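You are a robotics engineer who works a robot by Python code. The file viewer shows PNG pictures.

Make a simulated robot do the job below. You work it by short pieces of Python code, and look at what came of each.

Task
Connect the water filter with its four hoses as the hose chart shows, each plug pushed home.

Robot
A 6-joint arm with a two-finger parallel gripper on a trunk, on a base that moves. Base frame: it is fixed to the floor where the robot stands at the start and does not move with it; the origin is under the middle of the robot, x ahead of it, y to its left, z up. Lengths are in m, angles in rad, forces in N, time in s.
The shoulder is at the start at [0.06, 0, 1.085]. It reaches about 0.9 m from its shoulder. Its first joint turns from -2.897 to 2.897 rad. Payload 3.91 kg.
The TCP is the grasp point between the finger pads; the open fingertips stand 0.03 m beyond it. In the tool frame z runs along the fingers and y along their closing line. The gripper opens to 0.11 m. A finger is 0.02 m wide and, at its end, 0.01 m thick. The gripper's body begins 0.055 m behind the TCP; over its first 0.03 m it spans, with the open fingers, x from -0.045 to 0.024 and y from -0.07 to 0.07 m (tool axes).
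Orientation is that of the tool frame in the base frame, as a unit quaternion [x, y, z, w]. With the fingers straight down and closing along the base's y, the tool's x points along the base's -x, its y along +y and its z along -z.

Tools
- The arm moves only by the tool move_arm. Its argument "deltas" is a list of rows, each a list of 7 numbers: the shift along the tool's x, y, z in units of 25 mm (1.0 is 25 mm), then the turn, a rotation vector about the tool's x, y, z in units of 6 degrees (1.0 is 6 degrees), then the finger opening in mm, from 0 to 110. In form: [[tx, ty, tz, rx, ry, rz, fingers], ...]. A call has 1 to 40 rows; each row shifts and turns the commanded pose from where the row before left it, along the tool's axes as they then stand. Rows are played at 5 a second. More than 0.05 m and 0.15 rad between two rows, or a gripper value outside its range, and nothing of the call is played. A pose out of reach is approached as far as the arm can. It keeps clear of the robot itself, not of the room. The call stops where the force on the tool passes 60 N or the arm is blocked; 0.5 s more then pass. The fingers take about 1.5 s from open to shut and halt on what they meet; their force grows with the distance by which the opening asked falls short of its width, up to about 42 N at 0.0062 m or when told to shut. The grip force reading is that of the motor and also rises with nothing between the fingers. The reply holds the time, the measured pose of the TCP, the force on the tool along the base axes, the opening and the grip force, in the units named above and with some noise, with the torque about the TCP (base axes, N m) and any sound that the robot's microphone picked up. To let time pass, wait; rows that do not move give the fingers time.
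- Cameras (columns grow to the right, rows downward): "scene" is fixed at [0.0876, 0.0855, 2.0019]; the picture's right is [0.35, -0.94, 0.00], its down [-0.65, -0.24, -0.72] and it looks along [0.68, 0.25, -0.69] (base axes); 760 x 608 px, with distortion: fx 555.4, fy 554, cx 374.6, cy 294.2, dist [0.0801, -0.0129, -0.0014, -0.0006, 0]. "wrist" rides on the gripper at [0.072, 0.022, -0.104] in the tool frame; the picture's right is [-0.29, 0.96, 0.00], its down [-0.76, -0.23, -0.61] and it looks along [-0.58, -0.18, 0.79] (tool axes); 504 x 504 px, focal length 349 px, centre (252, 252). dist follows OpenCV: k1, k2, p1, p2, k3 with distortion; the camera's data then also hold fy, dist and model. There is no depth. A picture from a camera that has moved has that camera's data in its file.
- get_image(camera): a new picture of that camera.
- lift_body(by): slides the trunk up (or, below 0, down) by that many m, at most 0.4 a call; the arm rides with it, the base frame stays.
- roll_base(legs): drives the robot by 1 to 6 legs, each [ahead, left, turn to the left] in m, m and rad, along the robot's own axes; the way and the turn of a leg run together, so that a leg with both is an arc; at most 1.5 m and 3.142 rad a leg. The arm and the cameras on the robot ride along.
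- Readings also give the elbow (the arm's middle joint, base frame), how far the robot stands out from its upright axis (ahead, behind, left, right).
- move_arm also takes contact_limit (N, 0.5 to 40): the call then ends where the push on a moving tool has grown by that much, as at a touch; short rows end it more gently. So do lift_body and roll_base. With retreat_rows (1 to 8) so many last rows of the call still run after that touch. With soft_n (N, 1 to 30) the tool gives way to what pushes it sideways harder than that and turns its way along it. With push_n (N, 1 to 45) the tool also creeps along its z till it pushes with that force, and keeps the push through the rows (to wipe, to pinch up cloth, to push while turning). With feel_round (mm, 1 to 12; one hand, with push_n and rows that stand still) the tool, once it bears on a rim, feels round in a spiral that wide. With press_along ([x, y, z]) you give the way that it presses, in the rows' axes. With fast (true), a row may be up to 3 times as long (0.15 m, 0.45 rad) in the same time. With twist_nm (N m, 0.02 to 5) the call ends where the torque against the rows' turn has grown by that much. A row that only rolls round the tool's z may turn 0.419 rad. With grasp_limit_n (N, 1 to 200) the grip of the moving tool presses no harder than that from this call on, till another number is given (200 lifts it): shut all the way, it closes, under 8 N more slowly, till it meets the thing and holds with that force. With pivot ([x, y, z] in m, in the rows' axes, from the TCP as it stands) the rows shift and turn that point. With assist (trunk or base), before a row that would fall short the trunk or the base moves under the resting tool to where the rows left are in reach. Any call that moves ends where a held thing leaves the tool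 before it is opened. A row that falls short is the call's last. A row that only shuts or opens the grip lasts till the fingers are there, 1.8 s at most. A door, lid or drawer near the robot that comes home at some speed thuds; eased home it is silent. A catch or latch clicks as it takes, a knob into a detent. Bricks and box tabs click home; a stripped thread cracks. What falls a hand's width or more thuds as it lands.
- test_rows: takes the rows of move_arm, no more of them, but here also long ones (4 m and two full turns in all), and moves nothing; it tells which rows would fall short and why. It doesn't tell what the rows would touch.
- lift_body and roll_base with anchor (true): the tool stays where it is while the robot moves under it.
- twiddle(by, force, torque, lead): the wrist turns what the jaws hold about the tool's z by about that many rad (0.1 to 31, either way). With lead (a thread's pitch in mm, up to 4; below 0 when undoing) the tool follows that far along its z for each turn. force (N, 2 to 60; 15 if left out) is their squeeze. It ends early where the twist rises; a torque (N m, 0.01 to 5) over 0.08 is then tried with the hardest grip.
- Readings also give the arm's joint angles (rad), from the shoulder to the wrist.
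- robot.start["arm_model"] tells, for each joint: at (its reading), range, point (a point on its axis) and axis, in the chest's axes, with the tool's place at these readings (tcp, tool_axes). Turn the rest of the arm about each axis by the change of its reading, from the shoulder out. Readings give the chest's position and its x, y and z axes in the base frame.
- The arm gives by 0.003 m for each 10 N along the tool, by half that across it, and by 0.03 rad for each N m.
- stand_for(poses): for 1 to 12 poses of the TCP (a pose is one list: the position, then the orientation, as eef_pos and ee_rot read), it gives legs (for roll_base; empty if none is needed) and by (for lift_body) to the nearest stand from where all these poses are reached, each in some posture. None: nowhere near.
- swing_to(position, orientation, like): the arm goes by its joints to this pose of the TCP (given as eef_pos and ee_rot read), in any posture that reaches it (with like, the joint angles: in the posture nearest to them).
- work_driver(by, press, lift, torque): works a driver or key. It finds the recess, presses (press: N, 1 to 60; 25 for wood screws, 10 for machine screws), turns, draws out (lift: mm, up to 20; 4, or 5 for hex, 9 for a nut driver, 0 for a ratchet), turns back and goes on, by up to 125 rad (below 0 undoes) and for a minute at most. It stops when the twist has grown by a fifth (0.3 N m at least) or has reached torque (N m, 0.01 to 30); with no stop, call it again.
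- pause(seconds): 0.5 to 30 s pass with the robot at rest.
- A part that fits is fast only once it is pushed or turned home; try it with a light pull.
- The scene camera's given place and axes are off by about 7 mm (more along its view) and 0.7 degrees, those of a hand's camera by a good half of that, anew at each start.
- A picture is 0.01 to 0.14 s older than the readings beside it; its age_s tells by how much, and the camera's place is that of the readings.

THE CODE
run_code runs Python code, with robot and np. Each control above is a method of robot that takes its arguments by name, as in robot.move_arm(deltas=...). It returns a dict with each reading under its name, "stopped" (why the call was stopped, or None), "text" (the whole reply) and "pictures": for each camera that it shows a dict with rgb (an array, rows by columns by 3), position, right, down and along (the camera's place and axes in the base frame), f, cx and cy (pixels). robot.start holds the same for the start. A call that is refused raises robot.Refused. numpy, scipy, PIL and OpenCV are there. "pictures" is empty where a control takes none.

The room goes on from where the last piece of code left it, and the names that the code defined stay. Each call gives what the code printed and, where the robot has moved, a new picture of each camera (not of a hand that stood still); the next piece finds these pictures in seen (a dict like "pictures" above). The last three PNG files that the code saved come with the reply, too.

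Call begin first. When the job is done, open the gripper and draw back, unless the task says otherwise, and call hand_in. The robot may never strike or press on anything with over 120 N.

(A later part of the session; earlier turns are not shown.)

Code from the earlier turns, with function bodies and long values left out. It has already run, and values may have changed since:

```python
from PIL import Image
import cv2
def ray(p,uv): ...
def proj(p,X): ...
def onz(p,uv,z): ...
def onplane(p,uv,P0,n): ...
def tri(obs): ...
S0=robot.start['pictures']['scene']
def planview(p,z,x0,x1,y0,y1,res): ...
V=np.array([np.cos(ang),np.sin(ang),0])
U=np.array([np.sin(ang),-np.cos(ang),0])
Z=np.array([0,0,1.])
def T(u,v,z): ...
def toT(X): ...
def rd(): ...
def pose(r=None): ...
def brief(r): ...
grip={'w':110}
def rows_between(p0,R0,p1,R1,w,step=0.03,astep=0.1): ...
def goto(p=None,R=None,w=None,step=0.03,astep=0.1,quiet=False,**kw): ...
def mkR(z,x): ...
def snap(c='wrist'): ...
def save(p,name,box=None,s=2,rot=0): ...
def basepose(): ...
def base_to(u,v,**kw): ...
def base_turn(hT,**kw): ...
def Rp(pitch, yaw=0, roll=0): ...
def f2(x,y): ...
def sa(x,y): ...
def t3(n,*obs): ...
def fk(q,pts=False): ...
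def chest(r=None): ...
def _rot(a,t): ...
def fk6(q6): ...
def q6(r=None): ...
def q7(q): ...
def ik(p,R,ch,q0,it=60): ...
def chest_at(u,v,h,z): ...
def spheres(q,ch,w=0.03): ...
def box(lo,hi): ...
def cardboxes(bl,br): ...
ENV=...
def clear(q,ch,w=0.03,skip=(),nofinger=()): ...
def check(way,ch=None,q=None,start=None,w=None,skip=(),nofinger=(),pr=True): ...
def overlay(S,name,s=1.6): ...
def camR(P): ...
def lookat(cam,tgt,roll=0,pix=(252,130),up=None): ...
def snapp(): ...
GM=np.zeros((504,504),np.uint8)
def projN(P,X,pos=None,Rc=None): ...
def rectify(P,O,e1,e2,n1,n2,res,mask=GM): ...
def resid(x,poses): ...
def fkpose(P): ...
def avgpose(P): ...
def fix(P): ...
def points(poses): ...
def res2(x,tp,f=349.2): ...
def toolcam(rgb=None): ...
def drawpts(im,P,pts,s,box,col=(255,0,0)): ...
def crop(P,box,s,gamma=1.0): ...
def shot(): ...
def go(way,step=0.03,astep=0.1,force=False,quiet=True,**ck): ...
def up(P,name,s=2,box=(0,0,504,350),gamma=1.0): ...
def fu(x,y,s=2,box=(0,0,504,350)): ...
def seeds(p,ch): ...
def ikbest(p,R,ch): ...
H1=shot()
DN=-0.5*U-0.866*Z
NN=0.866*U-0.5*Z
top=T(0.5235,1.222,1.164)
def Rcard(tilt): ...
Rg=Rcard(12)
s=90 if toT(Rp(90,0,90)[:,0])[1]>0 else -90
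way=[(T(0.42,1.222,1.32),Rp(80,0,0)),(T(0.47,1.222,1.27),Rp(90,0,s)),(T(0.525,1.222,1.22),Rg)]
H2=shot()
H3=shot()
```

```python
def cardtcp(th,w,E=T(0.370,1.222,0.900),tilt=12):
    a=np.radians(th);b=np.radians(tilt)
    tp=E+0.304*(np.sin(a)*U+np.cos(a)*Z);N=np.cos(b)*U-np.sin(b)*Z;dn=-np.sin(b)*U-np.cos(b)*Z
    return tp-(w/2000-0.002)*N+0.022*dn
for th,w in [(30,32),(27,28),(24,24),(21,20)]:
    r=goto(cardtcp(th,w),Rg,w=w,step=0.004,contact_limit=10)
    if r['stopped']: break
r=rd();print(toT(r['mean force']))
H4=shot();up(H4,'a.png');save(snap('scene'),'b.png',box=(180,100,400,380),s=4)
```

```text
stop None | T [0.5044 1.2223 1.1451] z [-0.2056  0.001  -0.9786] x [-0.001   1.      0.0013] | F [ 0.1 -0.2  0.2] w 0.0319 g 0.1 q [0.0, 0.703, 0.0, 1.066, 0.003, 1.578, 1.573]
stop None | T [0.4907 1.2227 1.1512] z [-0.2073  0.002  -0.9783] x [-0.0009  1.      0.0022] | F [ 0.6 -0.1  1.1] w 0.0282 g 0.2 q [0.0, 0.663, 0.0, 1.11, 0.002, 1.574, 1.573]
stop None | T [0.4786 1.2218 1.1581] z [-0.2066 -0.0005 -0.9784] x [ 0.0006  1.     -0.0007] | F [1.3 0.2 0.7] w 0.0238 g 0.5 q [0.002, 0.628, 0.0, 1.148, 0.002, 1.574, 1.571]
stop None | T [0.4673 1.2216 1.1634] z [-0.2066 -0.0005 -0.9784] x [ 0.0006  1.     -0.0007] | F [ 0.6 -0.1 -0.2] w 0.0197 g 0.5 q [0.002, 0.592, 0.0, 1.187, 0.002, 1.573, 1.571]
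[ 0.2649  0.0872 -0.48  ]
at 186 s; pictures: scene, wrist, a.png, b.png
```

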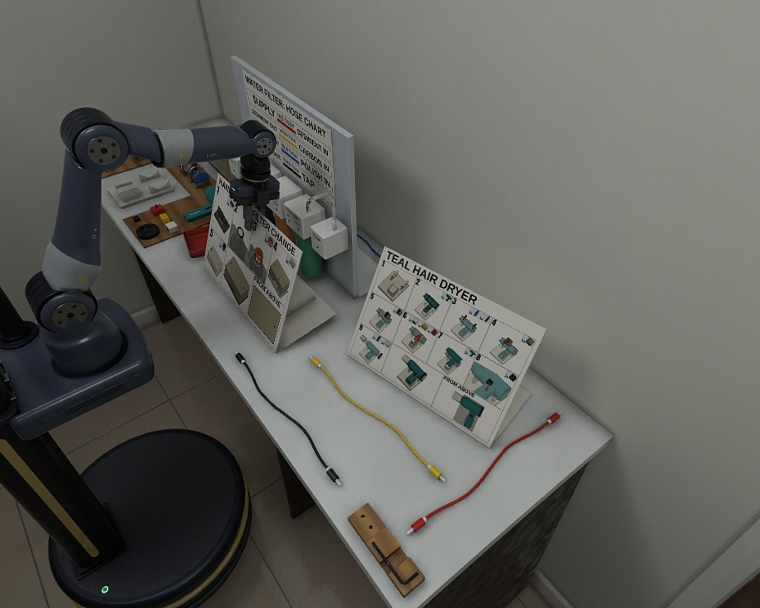

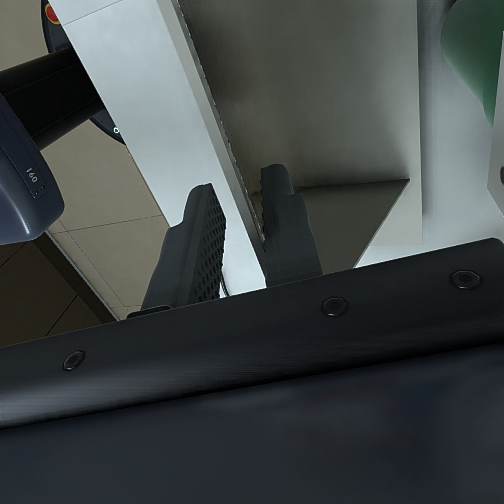

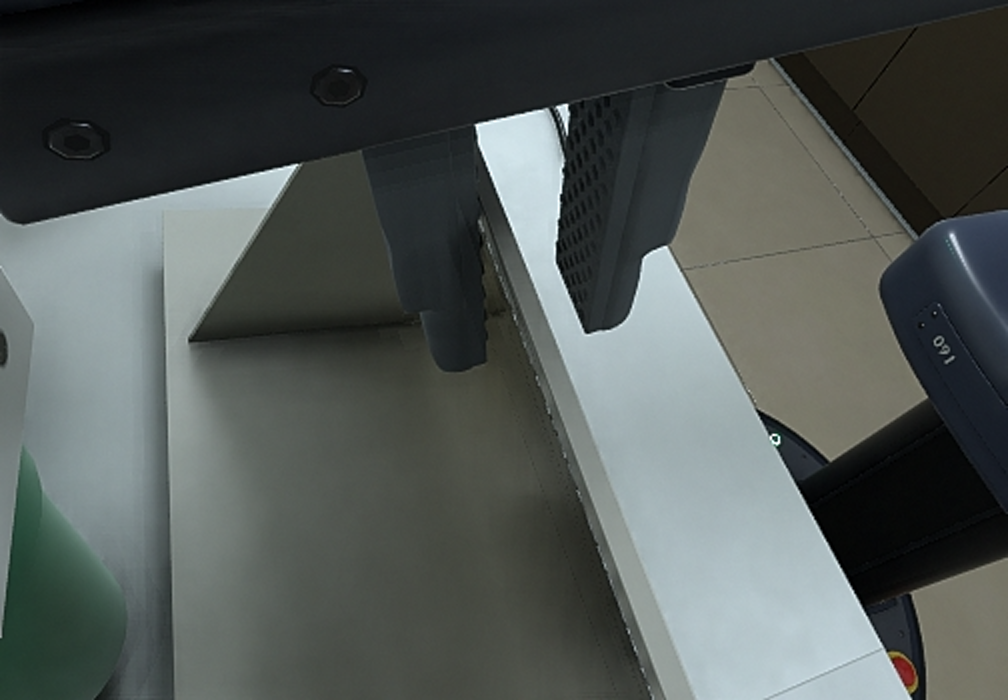

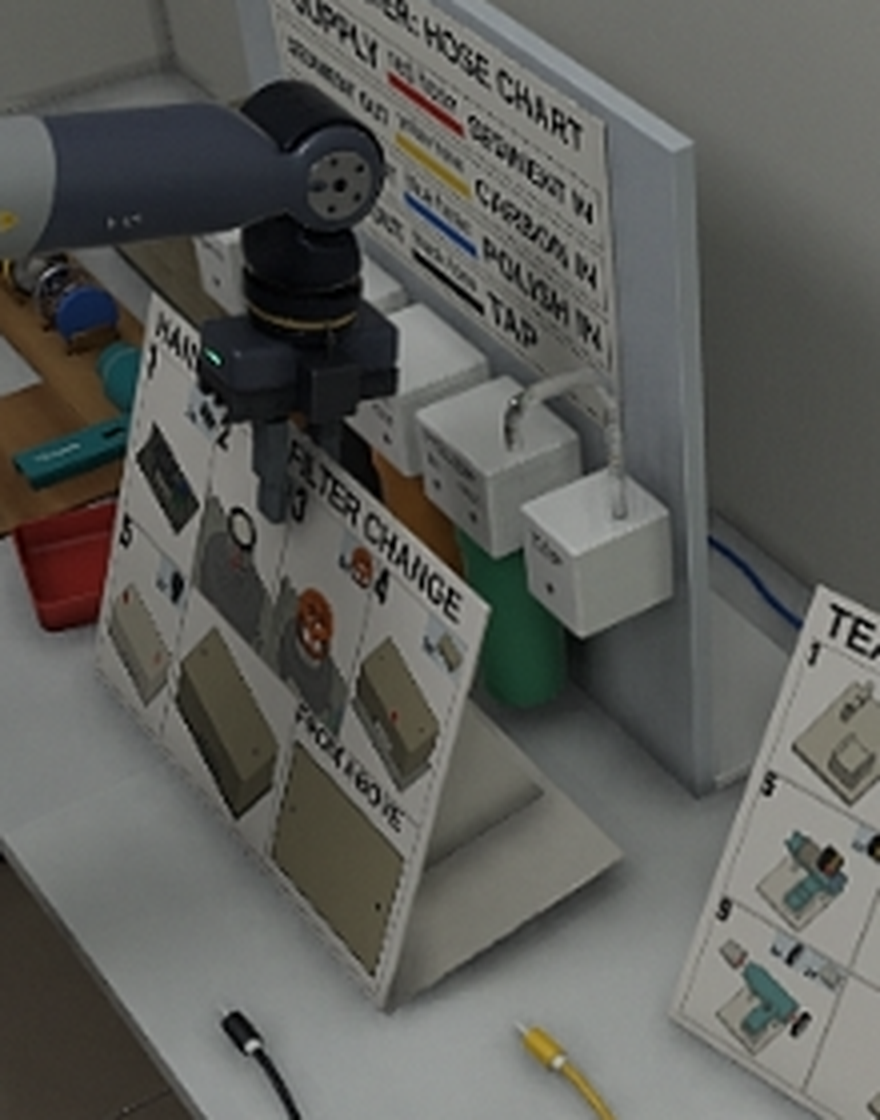

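```python
for th,w in [(18,16),(15,12),(12.5,8)]:
    r=goto(cardtcp(th,w),Rg,w=w,step=0.004,contact_limit=10)
    if r['stopped']: break
def setw(w,n=1,**kw):
    grip['w']=w;r=robot.move_arm(deltas=[[0,0,0,0,0,0,w]]*n,**kw);return brief(r)
setw(0,3)
Pcard=pose()
r=goto(pose()[0]+0.04*Z,Rg,step=0.005)
r=rd();print(toT(r['mean force']),r['ft_torque'])
H4=shot();up(H4,'a.png');save(snap('scene'),'b.png',box=(180,100,400,380),s=4)
```

```text
stop None | T [0.4533 1.2218 1.1691] z [-0.2092 -0.0013 -0.9779] x [ 0.0005  1.     -0.0015] | F [1.  1.5 0.3] w 0.0159 g 0.2 q [0.002, 0.552, 0.0, 1.232, 0.0, 1.567, 1.573]
stop None | T [0.4395 1.2225 1.1735] z [-0.2092 -0.0013 -0.9779] x [ 0.0005  1.     -0.0015] | F [0.5 1.  0.2] w 0.0121 g 0.1 q [0.0, 0.513, 0.0, 1.276, 0.0, 1.564, 1.573]
stop None | T [0.4282 1.2228 1.1765] z [-0.2108 -0.0006 -0.9775] x [-0.0011  1.     -0.0003] | F [ 0.8  1.2 -0.6] w 0.0084 g 0.4 q [0.0, 0.483, 0.0, 1.314, 0.0, 1.555, 1.573]
stop None | T [0.4283 1.2224 1.177 ] z [-0.2098  0.0056 -0.9777] x [-0.0005  1.      0.0059] | F [ 0.6  0.5 -0.1] w 0.0028 g 41.7 q [0.003, 0.482, 0.0, 1.314, 0.005, 1.557, 1.566]
stop None | T [0.4286 1.2219 1.2158] z [-0.1994  0.0002 -0.9799] x [ 0.0016  1.     -0.0001] | F [ 0.4  0.  -1.7] w 0.0028 g 41.8 q [0.002, 0.449, 0.0, 1.237, 0.0, 1.656, 1.571]
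[-0.0318 -0.0799 -2.61  ] [-0.04, 0.02, 0.03]
at 194 s; pictures: scene, wrist, a.png, b.png
```

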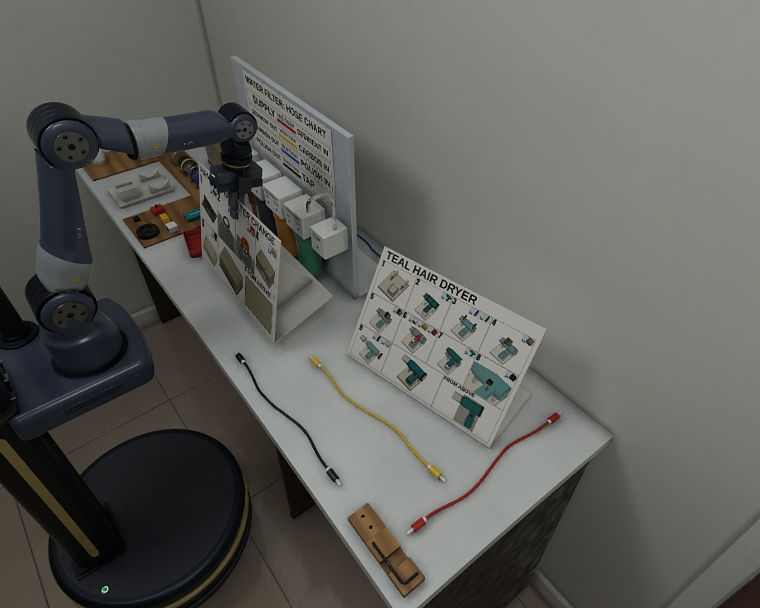

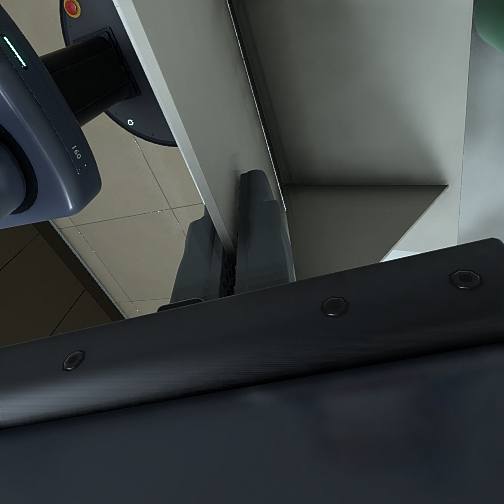

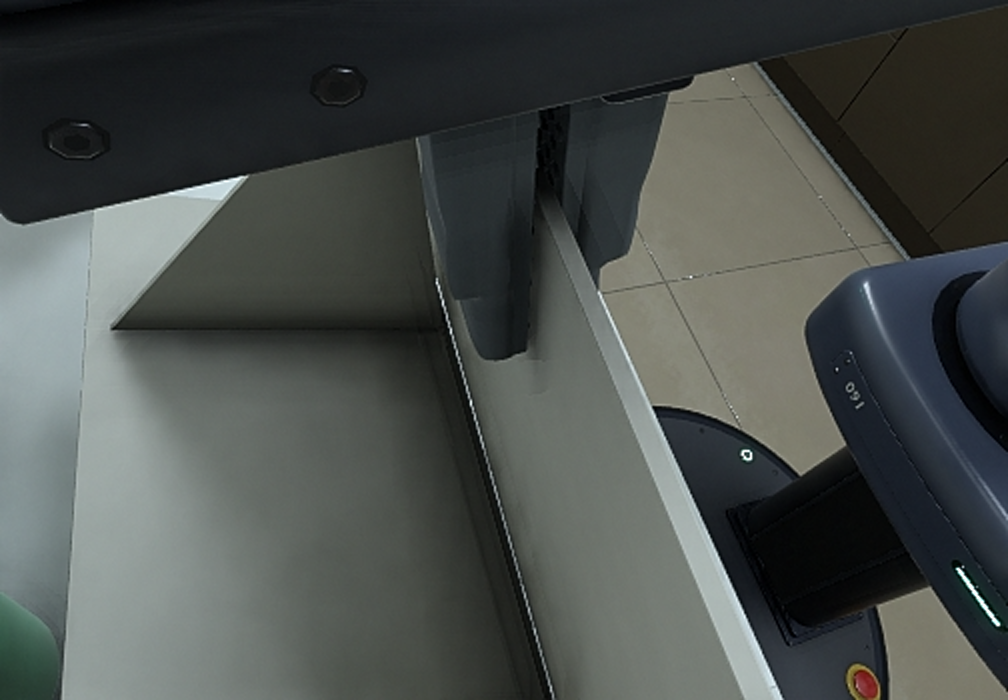

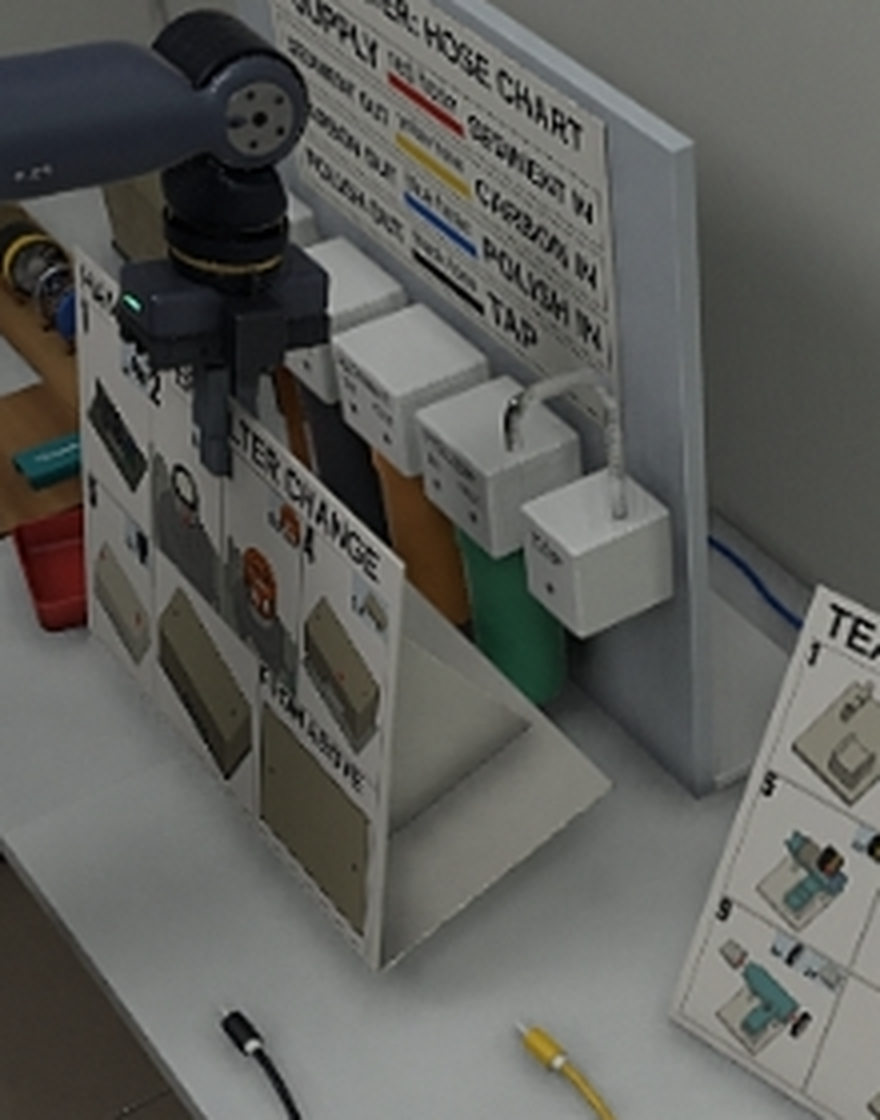

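```python
r=goto(pose()[0]+0.05*Z-0.03*U,Rg,step=0.01)
base_to(-0.38,1.22)
base_turn(np.pi/2)
r=base_turn(np.pi-0.005);brief(r)
r=base_to(-0.40,0.19);brief(r)
r=rd();print(toT(r['mean force']),r['ft_torque'])
H5=shot();up(H5,'a.png')
```

```text
stop None | T [0.3997 1.2236 1.2661] z [-0.2155 -0.0045 -0.9765] x [ 0.0019  1.     -0.005 ] | F [-0.6  0.4 -2.9] w 0.0028 g 41.9 q [-0.002, 0.356, 0.0, 1.215, -0.002, 1.785, 1.574]
base [-0.377  1.221 -0.   ] None
base [-0.38   1.22   1.563] None
base [-0.38   1.22   3.133] None
stop None | T [-0.8296  1.2256  1.2659] z [ 0.2163  0.0005 -0.9763] x [-0.0138 -0.9999 -0.0036] | F [-0.4  0.7 -2.3] w 0.0028 g 41.8 q [-0.002, 0.356, 0.0, 1.215, -0.002, 1.787, 1.574]
base [-0.402  0.184  3.124] None
stop None | T [-0.857   0.1862  1.266 ] z [ 0.217  -0.0027 -0.9762] x [-0.0185 -0.9998 -0.0014] | F [ 0.2 -0.3 -2.3] w 0.0028 g 41.6 q [-0.002, 0.356, 0.0, 1.215, -0.002, 1.787, 1.574]
[-0.3773 -0.005  -2.88  ] [0.02, 0.0, 0.05]
at 212 s; pictures: scene, wrist, a.png
```

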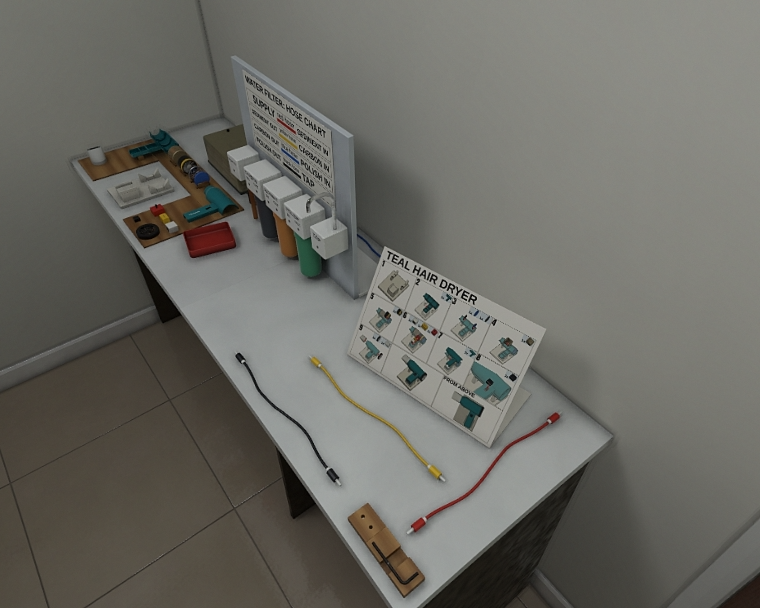

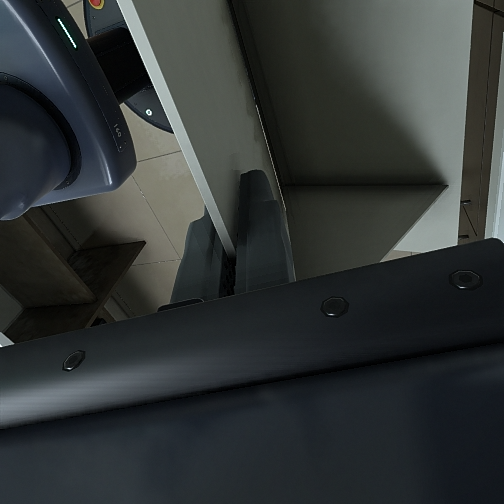

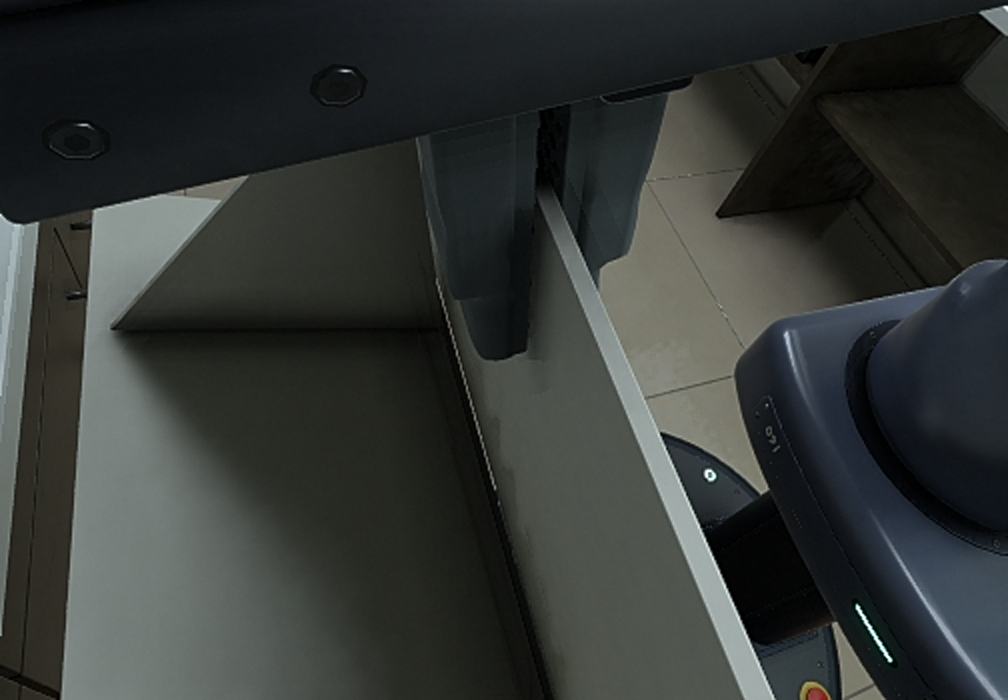

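```python
base_to(-0.675,0.185)
def cardtcp(th,w,E,F,tilt=12):
    a=np.radians(th);b=np.radians(tilt)
    tp=E+0.304*(np.sin(a)*F+np.cos(a)*Z);N=np.cos(b)*F-np.sin(b)*Z;dn=-np.sin(b)*F-np.cos(b)*Z
    return tp-(w/2000-0.002)*N+0.022*dn
def Rcard(tilt,F):
    a=np.radians(tilt);return mkR(-np.sin(a)*F-np.cos(a)*Z,np.cross(Z,F))
EK=T(-1.10,0.185,0.900);FK=-U;RK=Rcard(12,FK)
pk=cardtcp(12.5,8,EK,FK)
r=goto(pk+0.08*Z,RK,step=0.01)
r=goto(pk+0.012*Z,RK,step=0.01,contact_limit=4)
r=goto(pk-0.004*Z,RK,step=0.001,contact_limit=3)
print(toT(pk));r=rd();print(toT(r['mean force']),r['ft_torque'])
H5=shot();up(H5,'a.png')
```

```text
base [-0.678  0.18   3.131] None
stop None | T [-1.1579  0.1856  1.2566] z [ 0.2074  0.0025 -0.9782] x [ 0.0013 -1.     -0.0022] | F [ 0.6 -0.1 -2. ] w 0.0028 g 41.5 q [-0.005, 0.435, 0.0, 1.136, -0.003, 1.777, 1.56]
stop None | T [-1.1601  0.1832  1.1874] z [ 0.2074  0.0025 -0.9782] x [ 0.0013 -1.     -0.0022] | F [-0.3  0.7 -2.3] w 0.0028 g 42.3 q [-0.009, 0.473, 0.0, 1.292, -0.003, 1.583, 1.564]
stop stopped in row 14: the force on the tool changed by as much as was asked; the commanded pose now lies on the row's line, as far along as the tool got | T [-1.16    0.1854  1.1757] z [ 0.209  -0.0073 -0.9779] x [ 0.0013 -1.      0.0077] | F [ 0.3 -0.1 -1.3] w 0.0028 g 42.4 q [-0.002, 0.487, 0.0, 1.307, 0.003, 1.559, 1.555]
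[-1.1593  0.185   1.1757]
[-0.1591 -0.2332 -1.58  ] [-0.18, 0.0, -0.01]
at 223 s; pictures: scene, wrist, a.png
```

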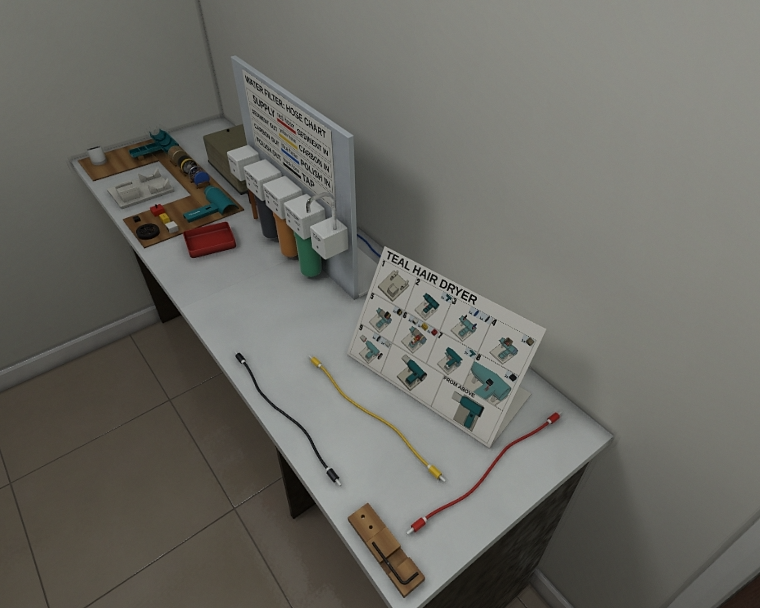

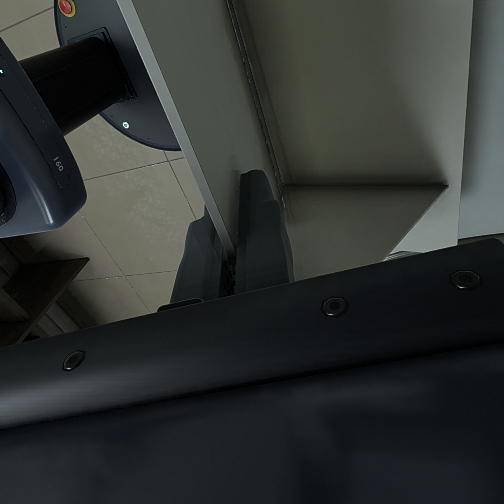

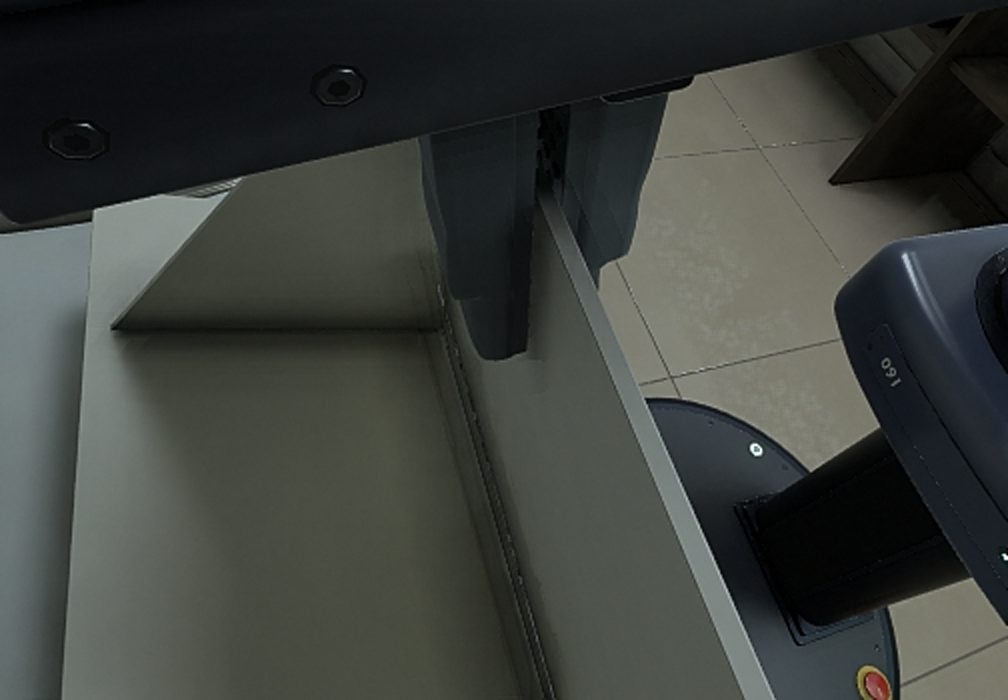

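```python
setw(8,2)
for th,w in [(15,12),(18,16),(21,20),(24,24),(27,28),(30,32),(31.3,36)]:
    r=goto(cardtcp(th,w,EK,FK),RK,w=w,step=0.004,contact_limit=10,quiet=True)
    if r['stopped']: break
brief(r)
H6=shot();up(H6,'a.png')
```

```text
stop None | T [-1.16    0.1854  1.1757] z [ 0.208  -0.0047 -0.9781] x [ 0.0006 -1.      0.0049] | F [-0.8 -0.5 -0.1] w 0.0076 g 0.7 q [-0.002, 0.487, 0.0, 1.306, 0.003, 1.559, 1.557]
stop None | T [-1.2362  0.1832  1.1419] z [ 0.2056 -0.0015 -0.9786] x [-0.0035 -1.      0.0008] | F [-0.3  0.1  0.1] w 0.0362 g 0.0 q [-0.007, 0.719, 0.0, 1.049, 0.002, 1.581, 1.567]
at 232 s; pictures: scene, wrist, a.png
```

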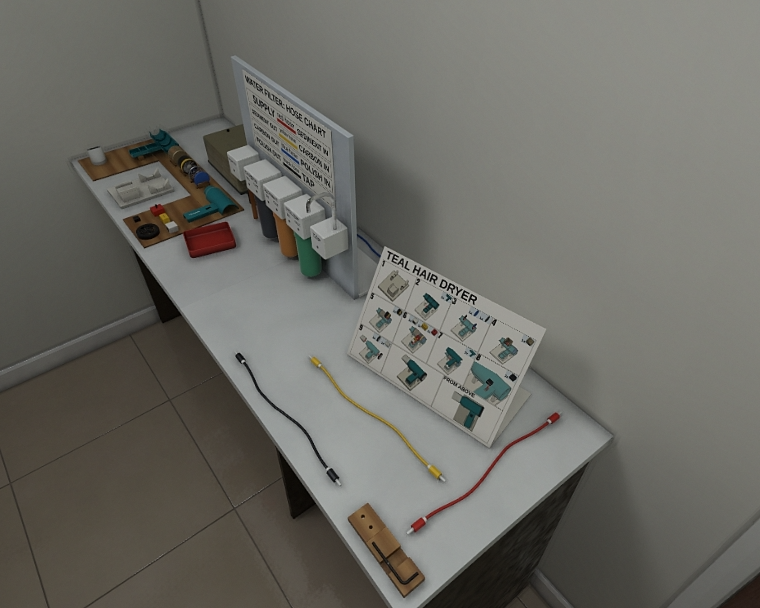

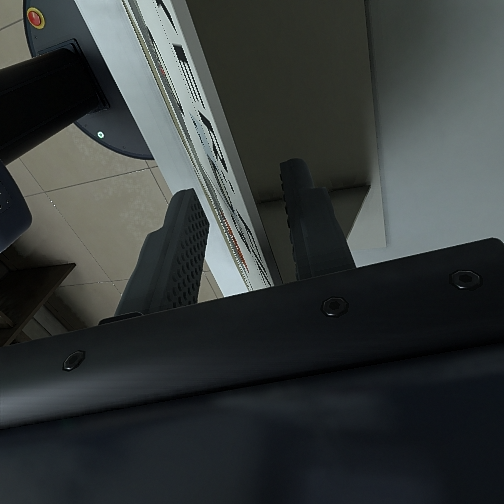

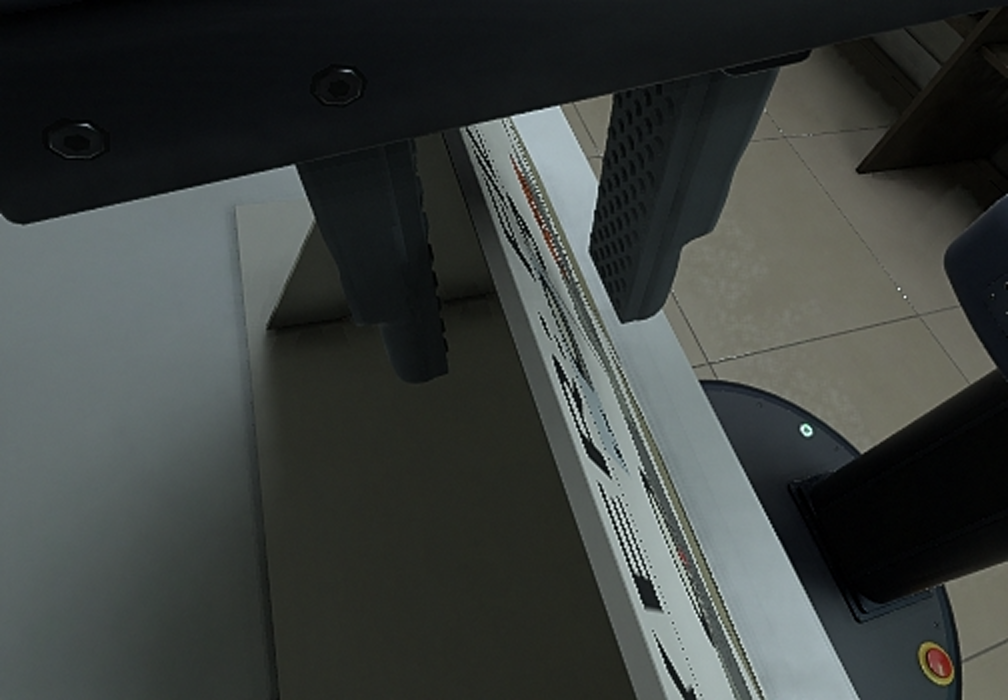

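```python
r=goto(T(-1.2425,0.184,1.146),RK,step=0.002,contact_limit=4)
r=goto(T(-1.256,0.184,1.19),RK,step=0.005,contact_limit=4)
r=goto(T(-1.26,0.184,1.225),RK,step=0.01)
H7=shot()
r=goto(T(-1.16,0.184,1.29),Rp(90,180,90))
r=goto(T(-1.08,0.184,1.36),Rp(70,180),w=110)
H8=shot();up(H8,'a.png')
```

```text
stop None | T [-1.245   0.186   1.1458] z [ 0.2056 -0.0015 -0.9786] x [-0.0035 -1.      0.0008] | F [ 0.  -0.2  0.5] w 0.0362 g 0.0 q [-0.003, 0.731, 0.0, 1.012, 0.0, 1.602, 1.562]
stop None | T [-1.2543  0.1831  1.1919] z [ 0.2073 -0.0015 -0.9783] x [ 0.0053 -1.      0.0027] | F [-0.2 -0.2  0.4] w 0.0362 g 0.1 q [-0.009, 0.74, 0.0, 0.864, 0.0, 1.744, 1.559]
stop None | T [-1.2601  0.1845  1.2236] z [ 0.2083 -0.0009 -0.9781] x [-0.0051 -1.     -0.0002] | F [0.4 0.1 0. ] w 0.0362 g 0.0 q [-0.007, 0.752, 0.0, 0.749, 0.0, 1.85, 1.567]
stop None | T [-1.1616  0.1853  1.2895] z [ 0.0018 -0.001  -1.    ] x [ 0.0043 -1.      0.001 ] | F [-0.2 -0.6 -0.4] w 0.0362 g 0.1 q [-0.003, 0.318, 0.0, 1.178, 0.002, 1.646, 1.555]
stop None | T [-1.0791  0.1836  1.3606] z [-0.3458  0.0032 -0.9383] x [ 0.9383 -0.0005 -0.3458] | F [-0.3 -0.5  0.2] w 0.1101 g 0.0 q [-0.005, -0.093, 0.0, 1.428, 0.0, 1.452, -0.005]
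at 244 s; pictures: scene, wrist, a.png
```

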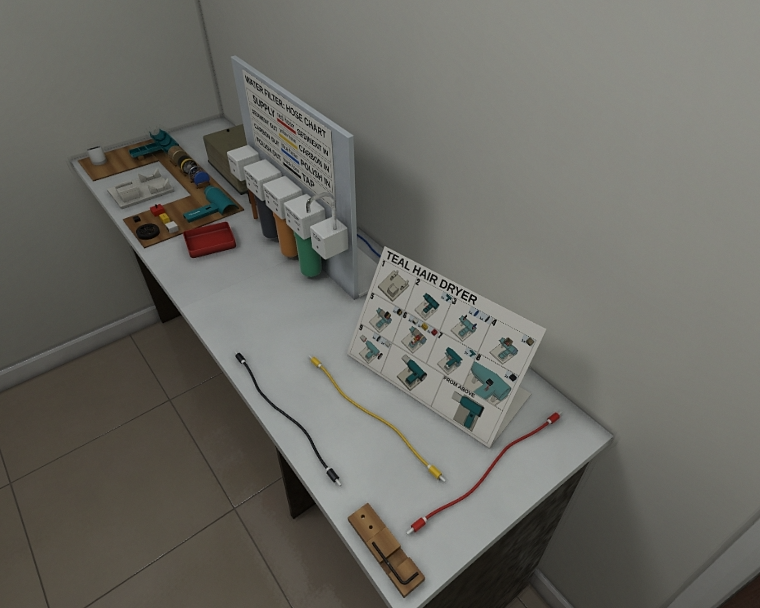

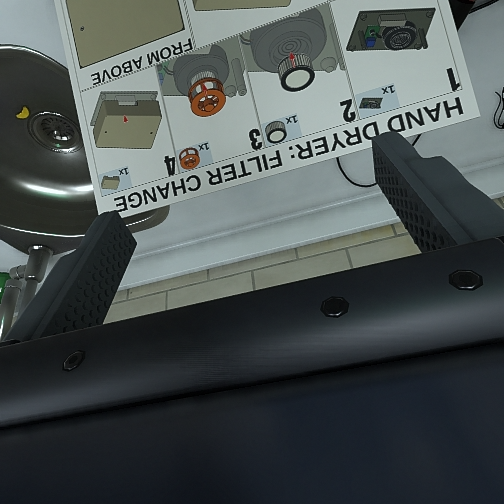

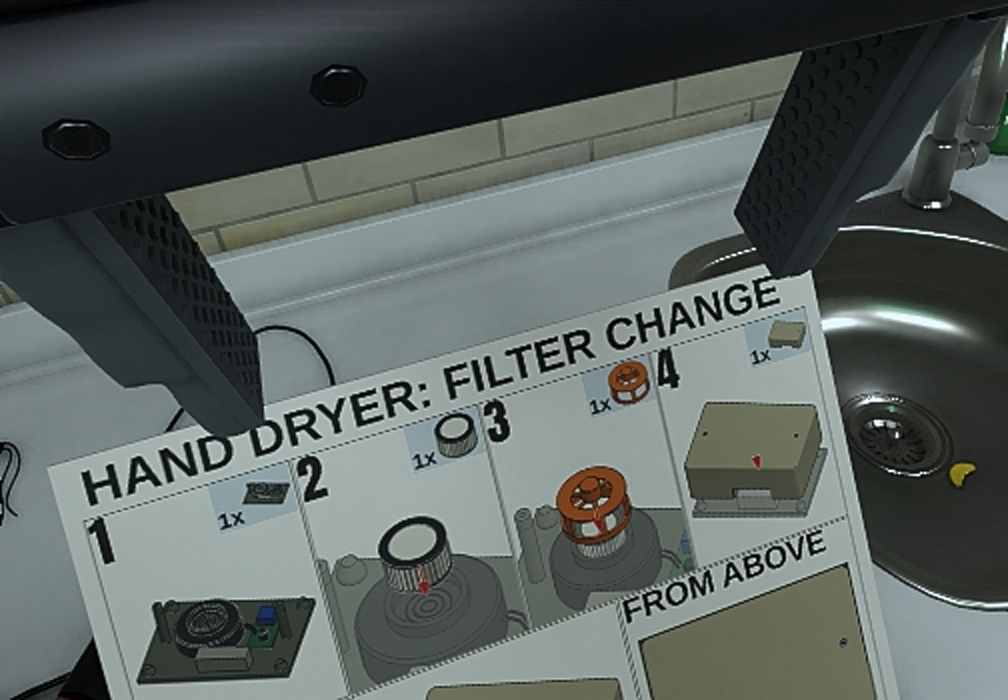

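```python
print(toT(onz(H8,fu(47,467),1.164)),toT(onz(H8,fu(810,270),1.164)))
ENV['card1']=cardboxes([-1.10,-0.025],[-1.10,0.395])
base_to(-0.38,0.3);base_turn(np.pi/2);base_to(-0.38,1.3);base_turn(0)
base_to(-0.20,1.3)
PV=[]
for c,t in [((0.26,1.33,1.22),(0.572,1.33,1.10)),((0.36,1.48,1.22),(0.572,1.46,1.10)),((0.36,1.2,1.22),(0.572,1.2,1.10))]:
    go([lookat(T(*c),T(*t),0)]);PV.append(shot())
for P,n in zip(PV,'abc'): up(P,n+'.png')
```

```text
[-1.2551 -0.0263  1.164 ] [-1.2413  0.3878  1.164 ]
base [-0.381  0.298  3.131] None
base [-0.375  0.3    1.579] None
base [-0.391  1.312  1.587] None
base [-0.39   1.311 -0.005] None
base [-0.197  1.303 -0.002] None
stop None | T [0.3888 1.3225 1.2103] z [ 0.7785  0.0953 -0.6204] x [-0.6229 -0.0045 -0.7823] | F [-0.7  0.  -0.7] w 0.1101 g 0.0 q [-0.009, 0.284, 0.0, 1.709, 0.353, 0.265, -0.344]
stop None | T [0.4832 1.4574 1.1923] z [ 0.6866  0.0257 -0.7265] x [-0.7262  0.071  -0.6838] | F [-0.   0.4  0. ] w 0.1101 g 0.0 q [-0.311, 0.621, 0.0, 1.216, -0.332, 0.588, 0.572]
stop None | T [0.483  1.1929 1.1903] z [ 0.6792  0.096  -0.7277] x [-0.7312  0.0021 -0.6822] | F [ 0.2  0.2 -0.8] w 0.1101 g 0.1 q [0.255, 0.609, 0.0, 1.236, 0.471, 0.632, -0.585]
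at 269 s; pictures: scene, wrist, a.png, b.png, c.png
```

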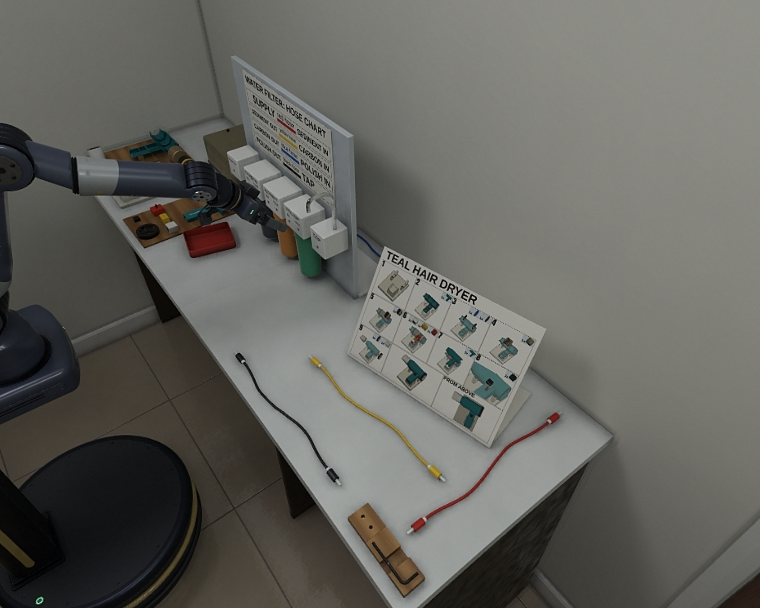

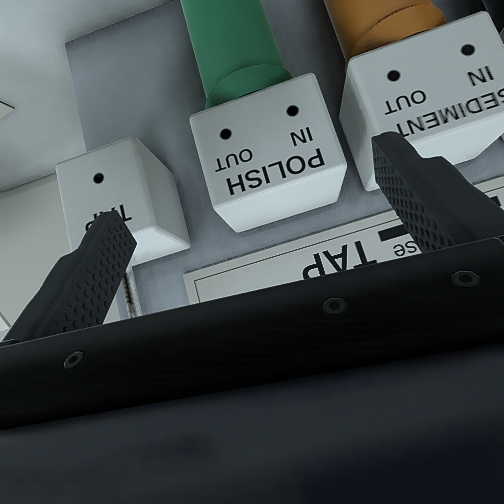

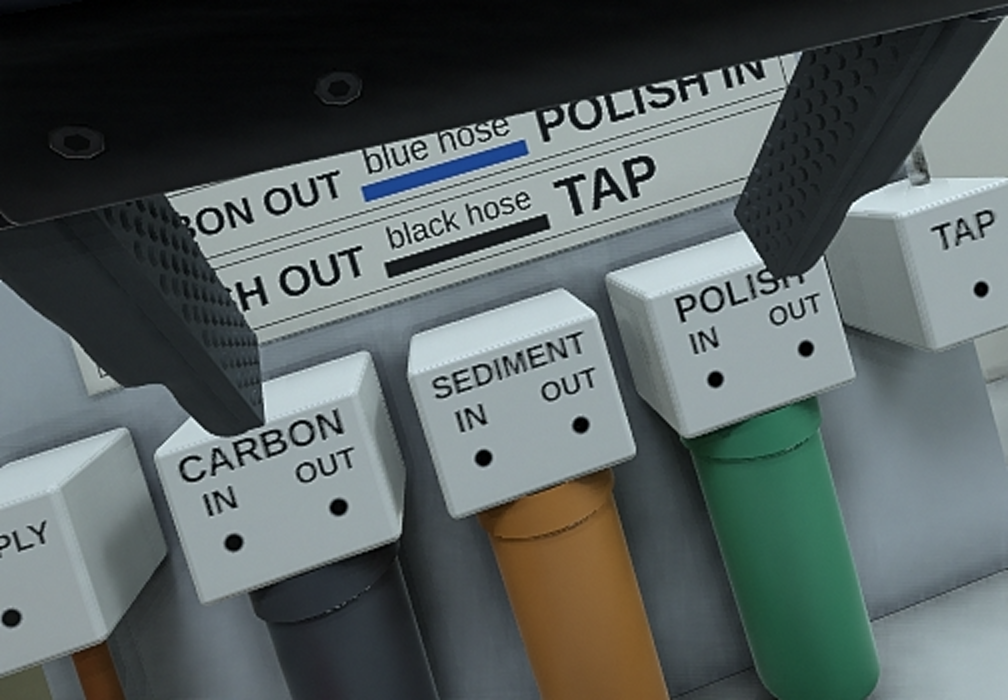

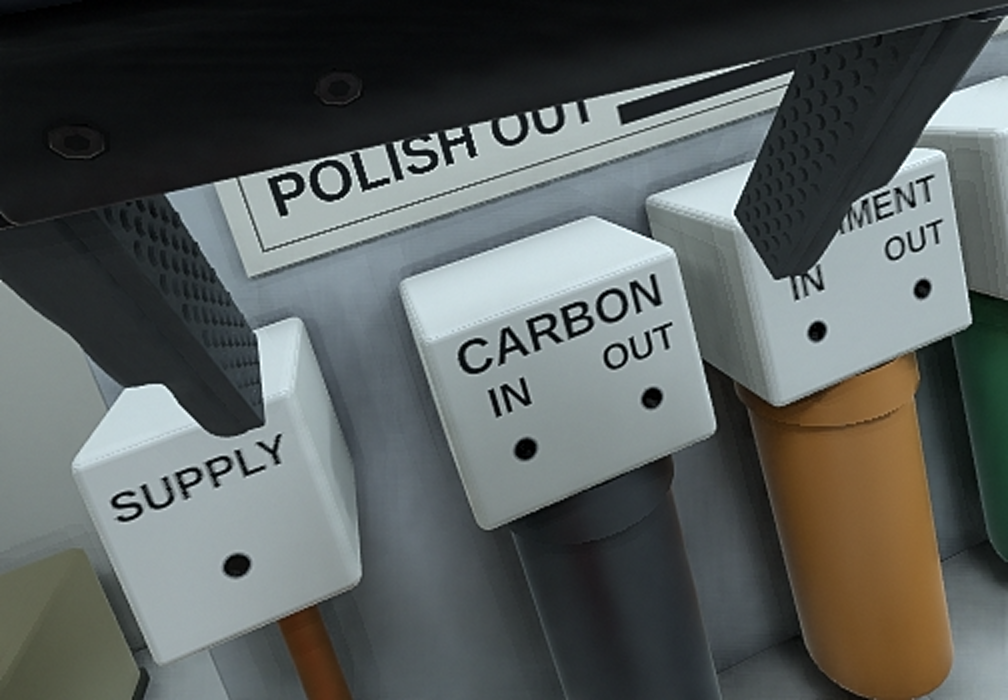

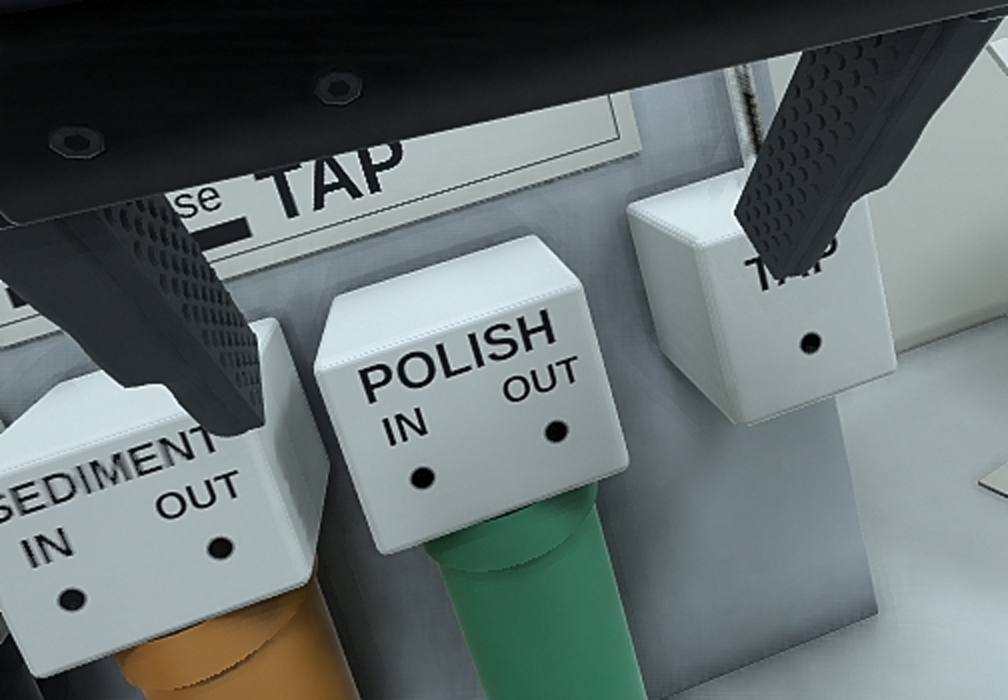

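```python
for c,t in [((0.38,1.33,1.30),(0.572,1.36,1.10)),((0.38,1.30,1.28),(0.572,1.22,1.10)),((0.38,1.40,1.28),(0.572,1.48,1.10))]:
    go([lookat(T(*c),T(*t),0)]);PV.append(shot())
def blob(P,uv,rad=10):
    g=P['rgb'].astype(float).mean(2);x,y=int(round(uv[0])),int(round(uv[1]))
    if x<rad or y<rad or x>503-rad or y>503-rad or GM[y,x]==0: return None
    w=g[y-rad:y+rad+1,x-rad:x+rad+1];bg=np.percentile(w,80)
    n,lab,st,ce=cv2.connectedComponentsWithStats((w<bg*0.55).astype(np.uint8))
    best=None
    for i in range(1,n):
        if st[i,4]<12 or st[i,0]==0 or st[i,1]==0 or st[i,0]+st[i,2]==w.shape[1] or st[i,1]+st[i,3]==w.shape[0]: continue
        d=np.linalg.norm(ce[i]-rad)
        if best is None or d<best[0]: best=(d,i)
    if best is None: return None
    m=cv2.dilate((lab==best[1]).astype(np.uint8),np.ones((3,3)))>0
    wt=np.clip((0.9*bg-w)/(0.45*bg),0,1)*m;yy,xx=np.mgrid[:w.shape[0],:w.shape[1]]
    return (x-rad+(wt*xx).sum()/wt.sum(),y-rad+(wt*yy).sum()/wt.sum())
names=['SUP','CIN','COUT','SIN','SOUT','PIN','POUT','TAP']
uv0=[(11,618),(234,543),(339,507),(484,458),(581,425),(715,379),(806,348),(981,289)]
PORT={}
for n,uv in zip(names,uv0):
    X=onplane(PV[0],fu(*uv),T(0.572,0,0),U);ob=[]
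    for P in PV:
        b=blob(P,proj(P,X),12)
        if b: ob.append((P,b))
    PORT[n]=t3(n,*ob)
A=np.array([PORT[n] for n in names]);print(np.polyfit(A[:,1]-1.33,A[:,0],1),np.polyfit(A[:,1]-1.33,A[:,2],1),np.diff(A[:,1]))
im,_=rectify(PV[1],T(0.572,1.48,1.115),-V,-Z,900,300,0.0001);Image.fromarray(im).save('a.png')
```

```text
stop None | T [0.4915 1.3378 1.2392] z [ 0.4317  0.161  -0.8875] x [-0.8809 -0.1362 -0.4532] | F [0.1 0.6 0.4] w 0.1101 g 0.2 q [-0.012, 0.677, 0.0, 0.881, 0.175, 1.133, -0.206]
stop None | T [0.4826 1.2481 1.2282] z [ 0.5181 -0.1151 -0.8476] x [-0.786   0.3267 -0.5248] | F [-0.2  0.3  0.6] w 0.1101 g 0.0 q [0.056, 0.611, 0.0, 1.045, -0.101, 0.934, 0.344]
stop None | T [0.4919 1.4337 1.2265] z [ 0.451   0.2848 -0.8459] x [-0.7851 -0.3241 -0.5277] | F [-0.3 -0.3 -0.3] w 0.1101 g 0.0 q [-0.141, 0.689, 0.0, 0.923, 0.265, 1.023, -0.363]
SUP [0.5683 1.5525 1.1005] [0.0002, 0.0002, 0.0]
CIN [0.5688 1.4596 1.1005] [0.0002, 0.0003, 0.0002, 0.0001]
COUT [0.5691 1.4137 1.1005] [0.0002, 0.0004, 0.0002, 0.0002]
SIN [0.5692 1.3479 1.1007] [0.0003, 0.0004, 0.0003, 0.0004, 0.0004]
SOUT [0.5693 1.302  1.1007] [0.0003, 0.0003, 0.0002, 0.0005, 0.0002]
PIN [0.5703 1.2362 1.1003] [0.0003, 0.0003, 0.0004, 0.0004]
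POUT [0.5707 1.1902 1.1002] [0.0003, 0.0003, 0.0004, 0.0005]
TAP [0.5711 1.0977 1.1002] [0.0005, 0.0001, 0.0006]
[-0.0066  0.5696] [0.0009 1.1005] [-0.0929 -0.0459 -0.0658 -0.0459 -0.0658 -0.0459 -0.0926]
at 277 s; pictures: scene, wrist, a.png
```

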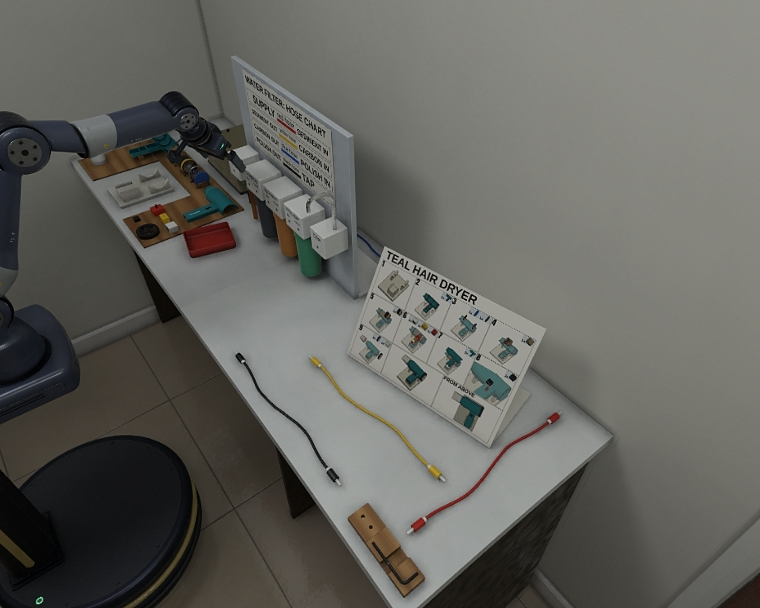

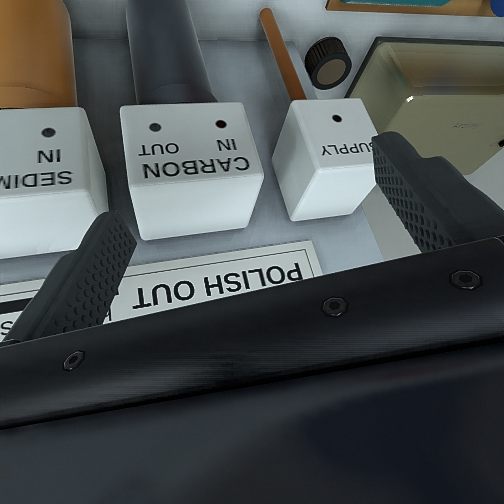

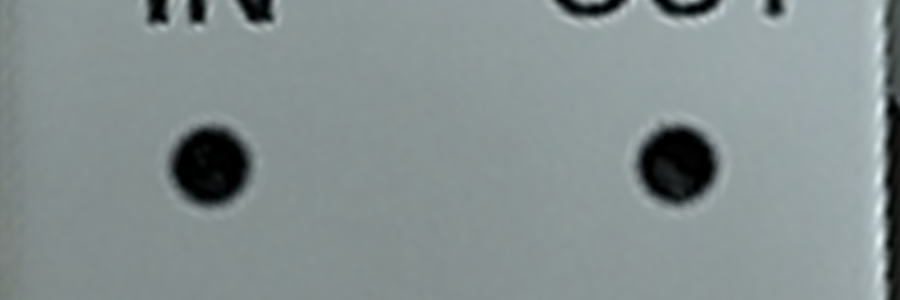

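```python
ENV['blocks']=[box([0.569,1.066,1.08],[0.65,1.585,1.151])]
ENV['tap']=[box([0.535,1.090,1.22],[0.625,1.105,1.27]),box([0.61,1.090,1.15],[0.625,1.105,1.27])]
ENV['hexblock']=[box([0.27,0.36,0.9],[0.35,0.56,0.94])]
ENV['tray']=[box([0.35,1.46,0.9],[0.52,1.62,0.93])]
ENV['dryer']=[box([0.62,1.64,0.9],[0.84,1.95,1.04])]
go([(T(0.30,1.3,1.25),Rp(80))])
base_to(-0.20,0.78);base_to(-0.08,0.78)
print(toT(onz(S0,(417,524),0.908)),toT(onz(S0,(409,532),0.908)))
def Rv(h): return Rp(90,h)
go([(T(0.38,0.62,1.2),Rv(-60)),(T(0.385,0.46,1.10),Rv(-130)),(T(0.385,0.45,1.03),Rv(-178))])
G1=shot();up(G1,'a.png')
```

```text
stop None | T [0.3009 1.2993 1.2503] z [ 0.1747  0.0063 -0.9846] x [-0.9846 -0.0058 -0.1748] | F [ 0.7  0.1 -0.1] w 0.1101 g 0.1 q [0.002, 0.278, 0.0, 1.354, 0.007, 1.333, -0.016]
base [-0.207  0.779 -0.007] None
base [-0.083  0.784 -0.011] None
[0.3856 0.4562 0.908 ] [0.3632 0.4537 0.908 ]
stop None | T [0.3832 0.4491 1.0303] z [-0.0094  0.0033 -0.9999] x [ 0.9993  0.0352 -0.0093] | F [-1.  -0.1  0.5] w 0.1101 g 0.1 q [0.677, 0.799, 0.0, 1.258, -0.002, 1.089, 2.419]
at 293 s; pictures: scene, wrist, a.png
```

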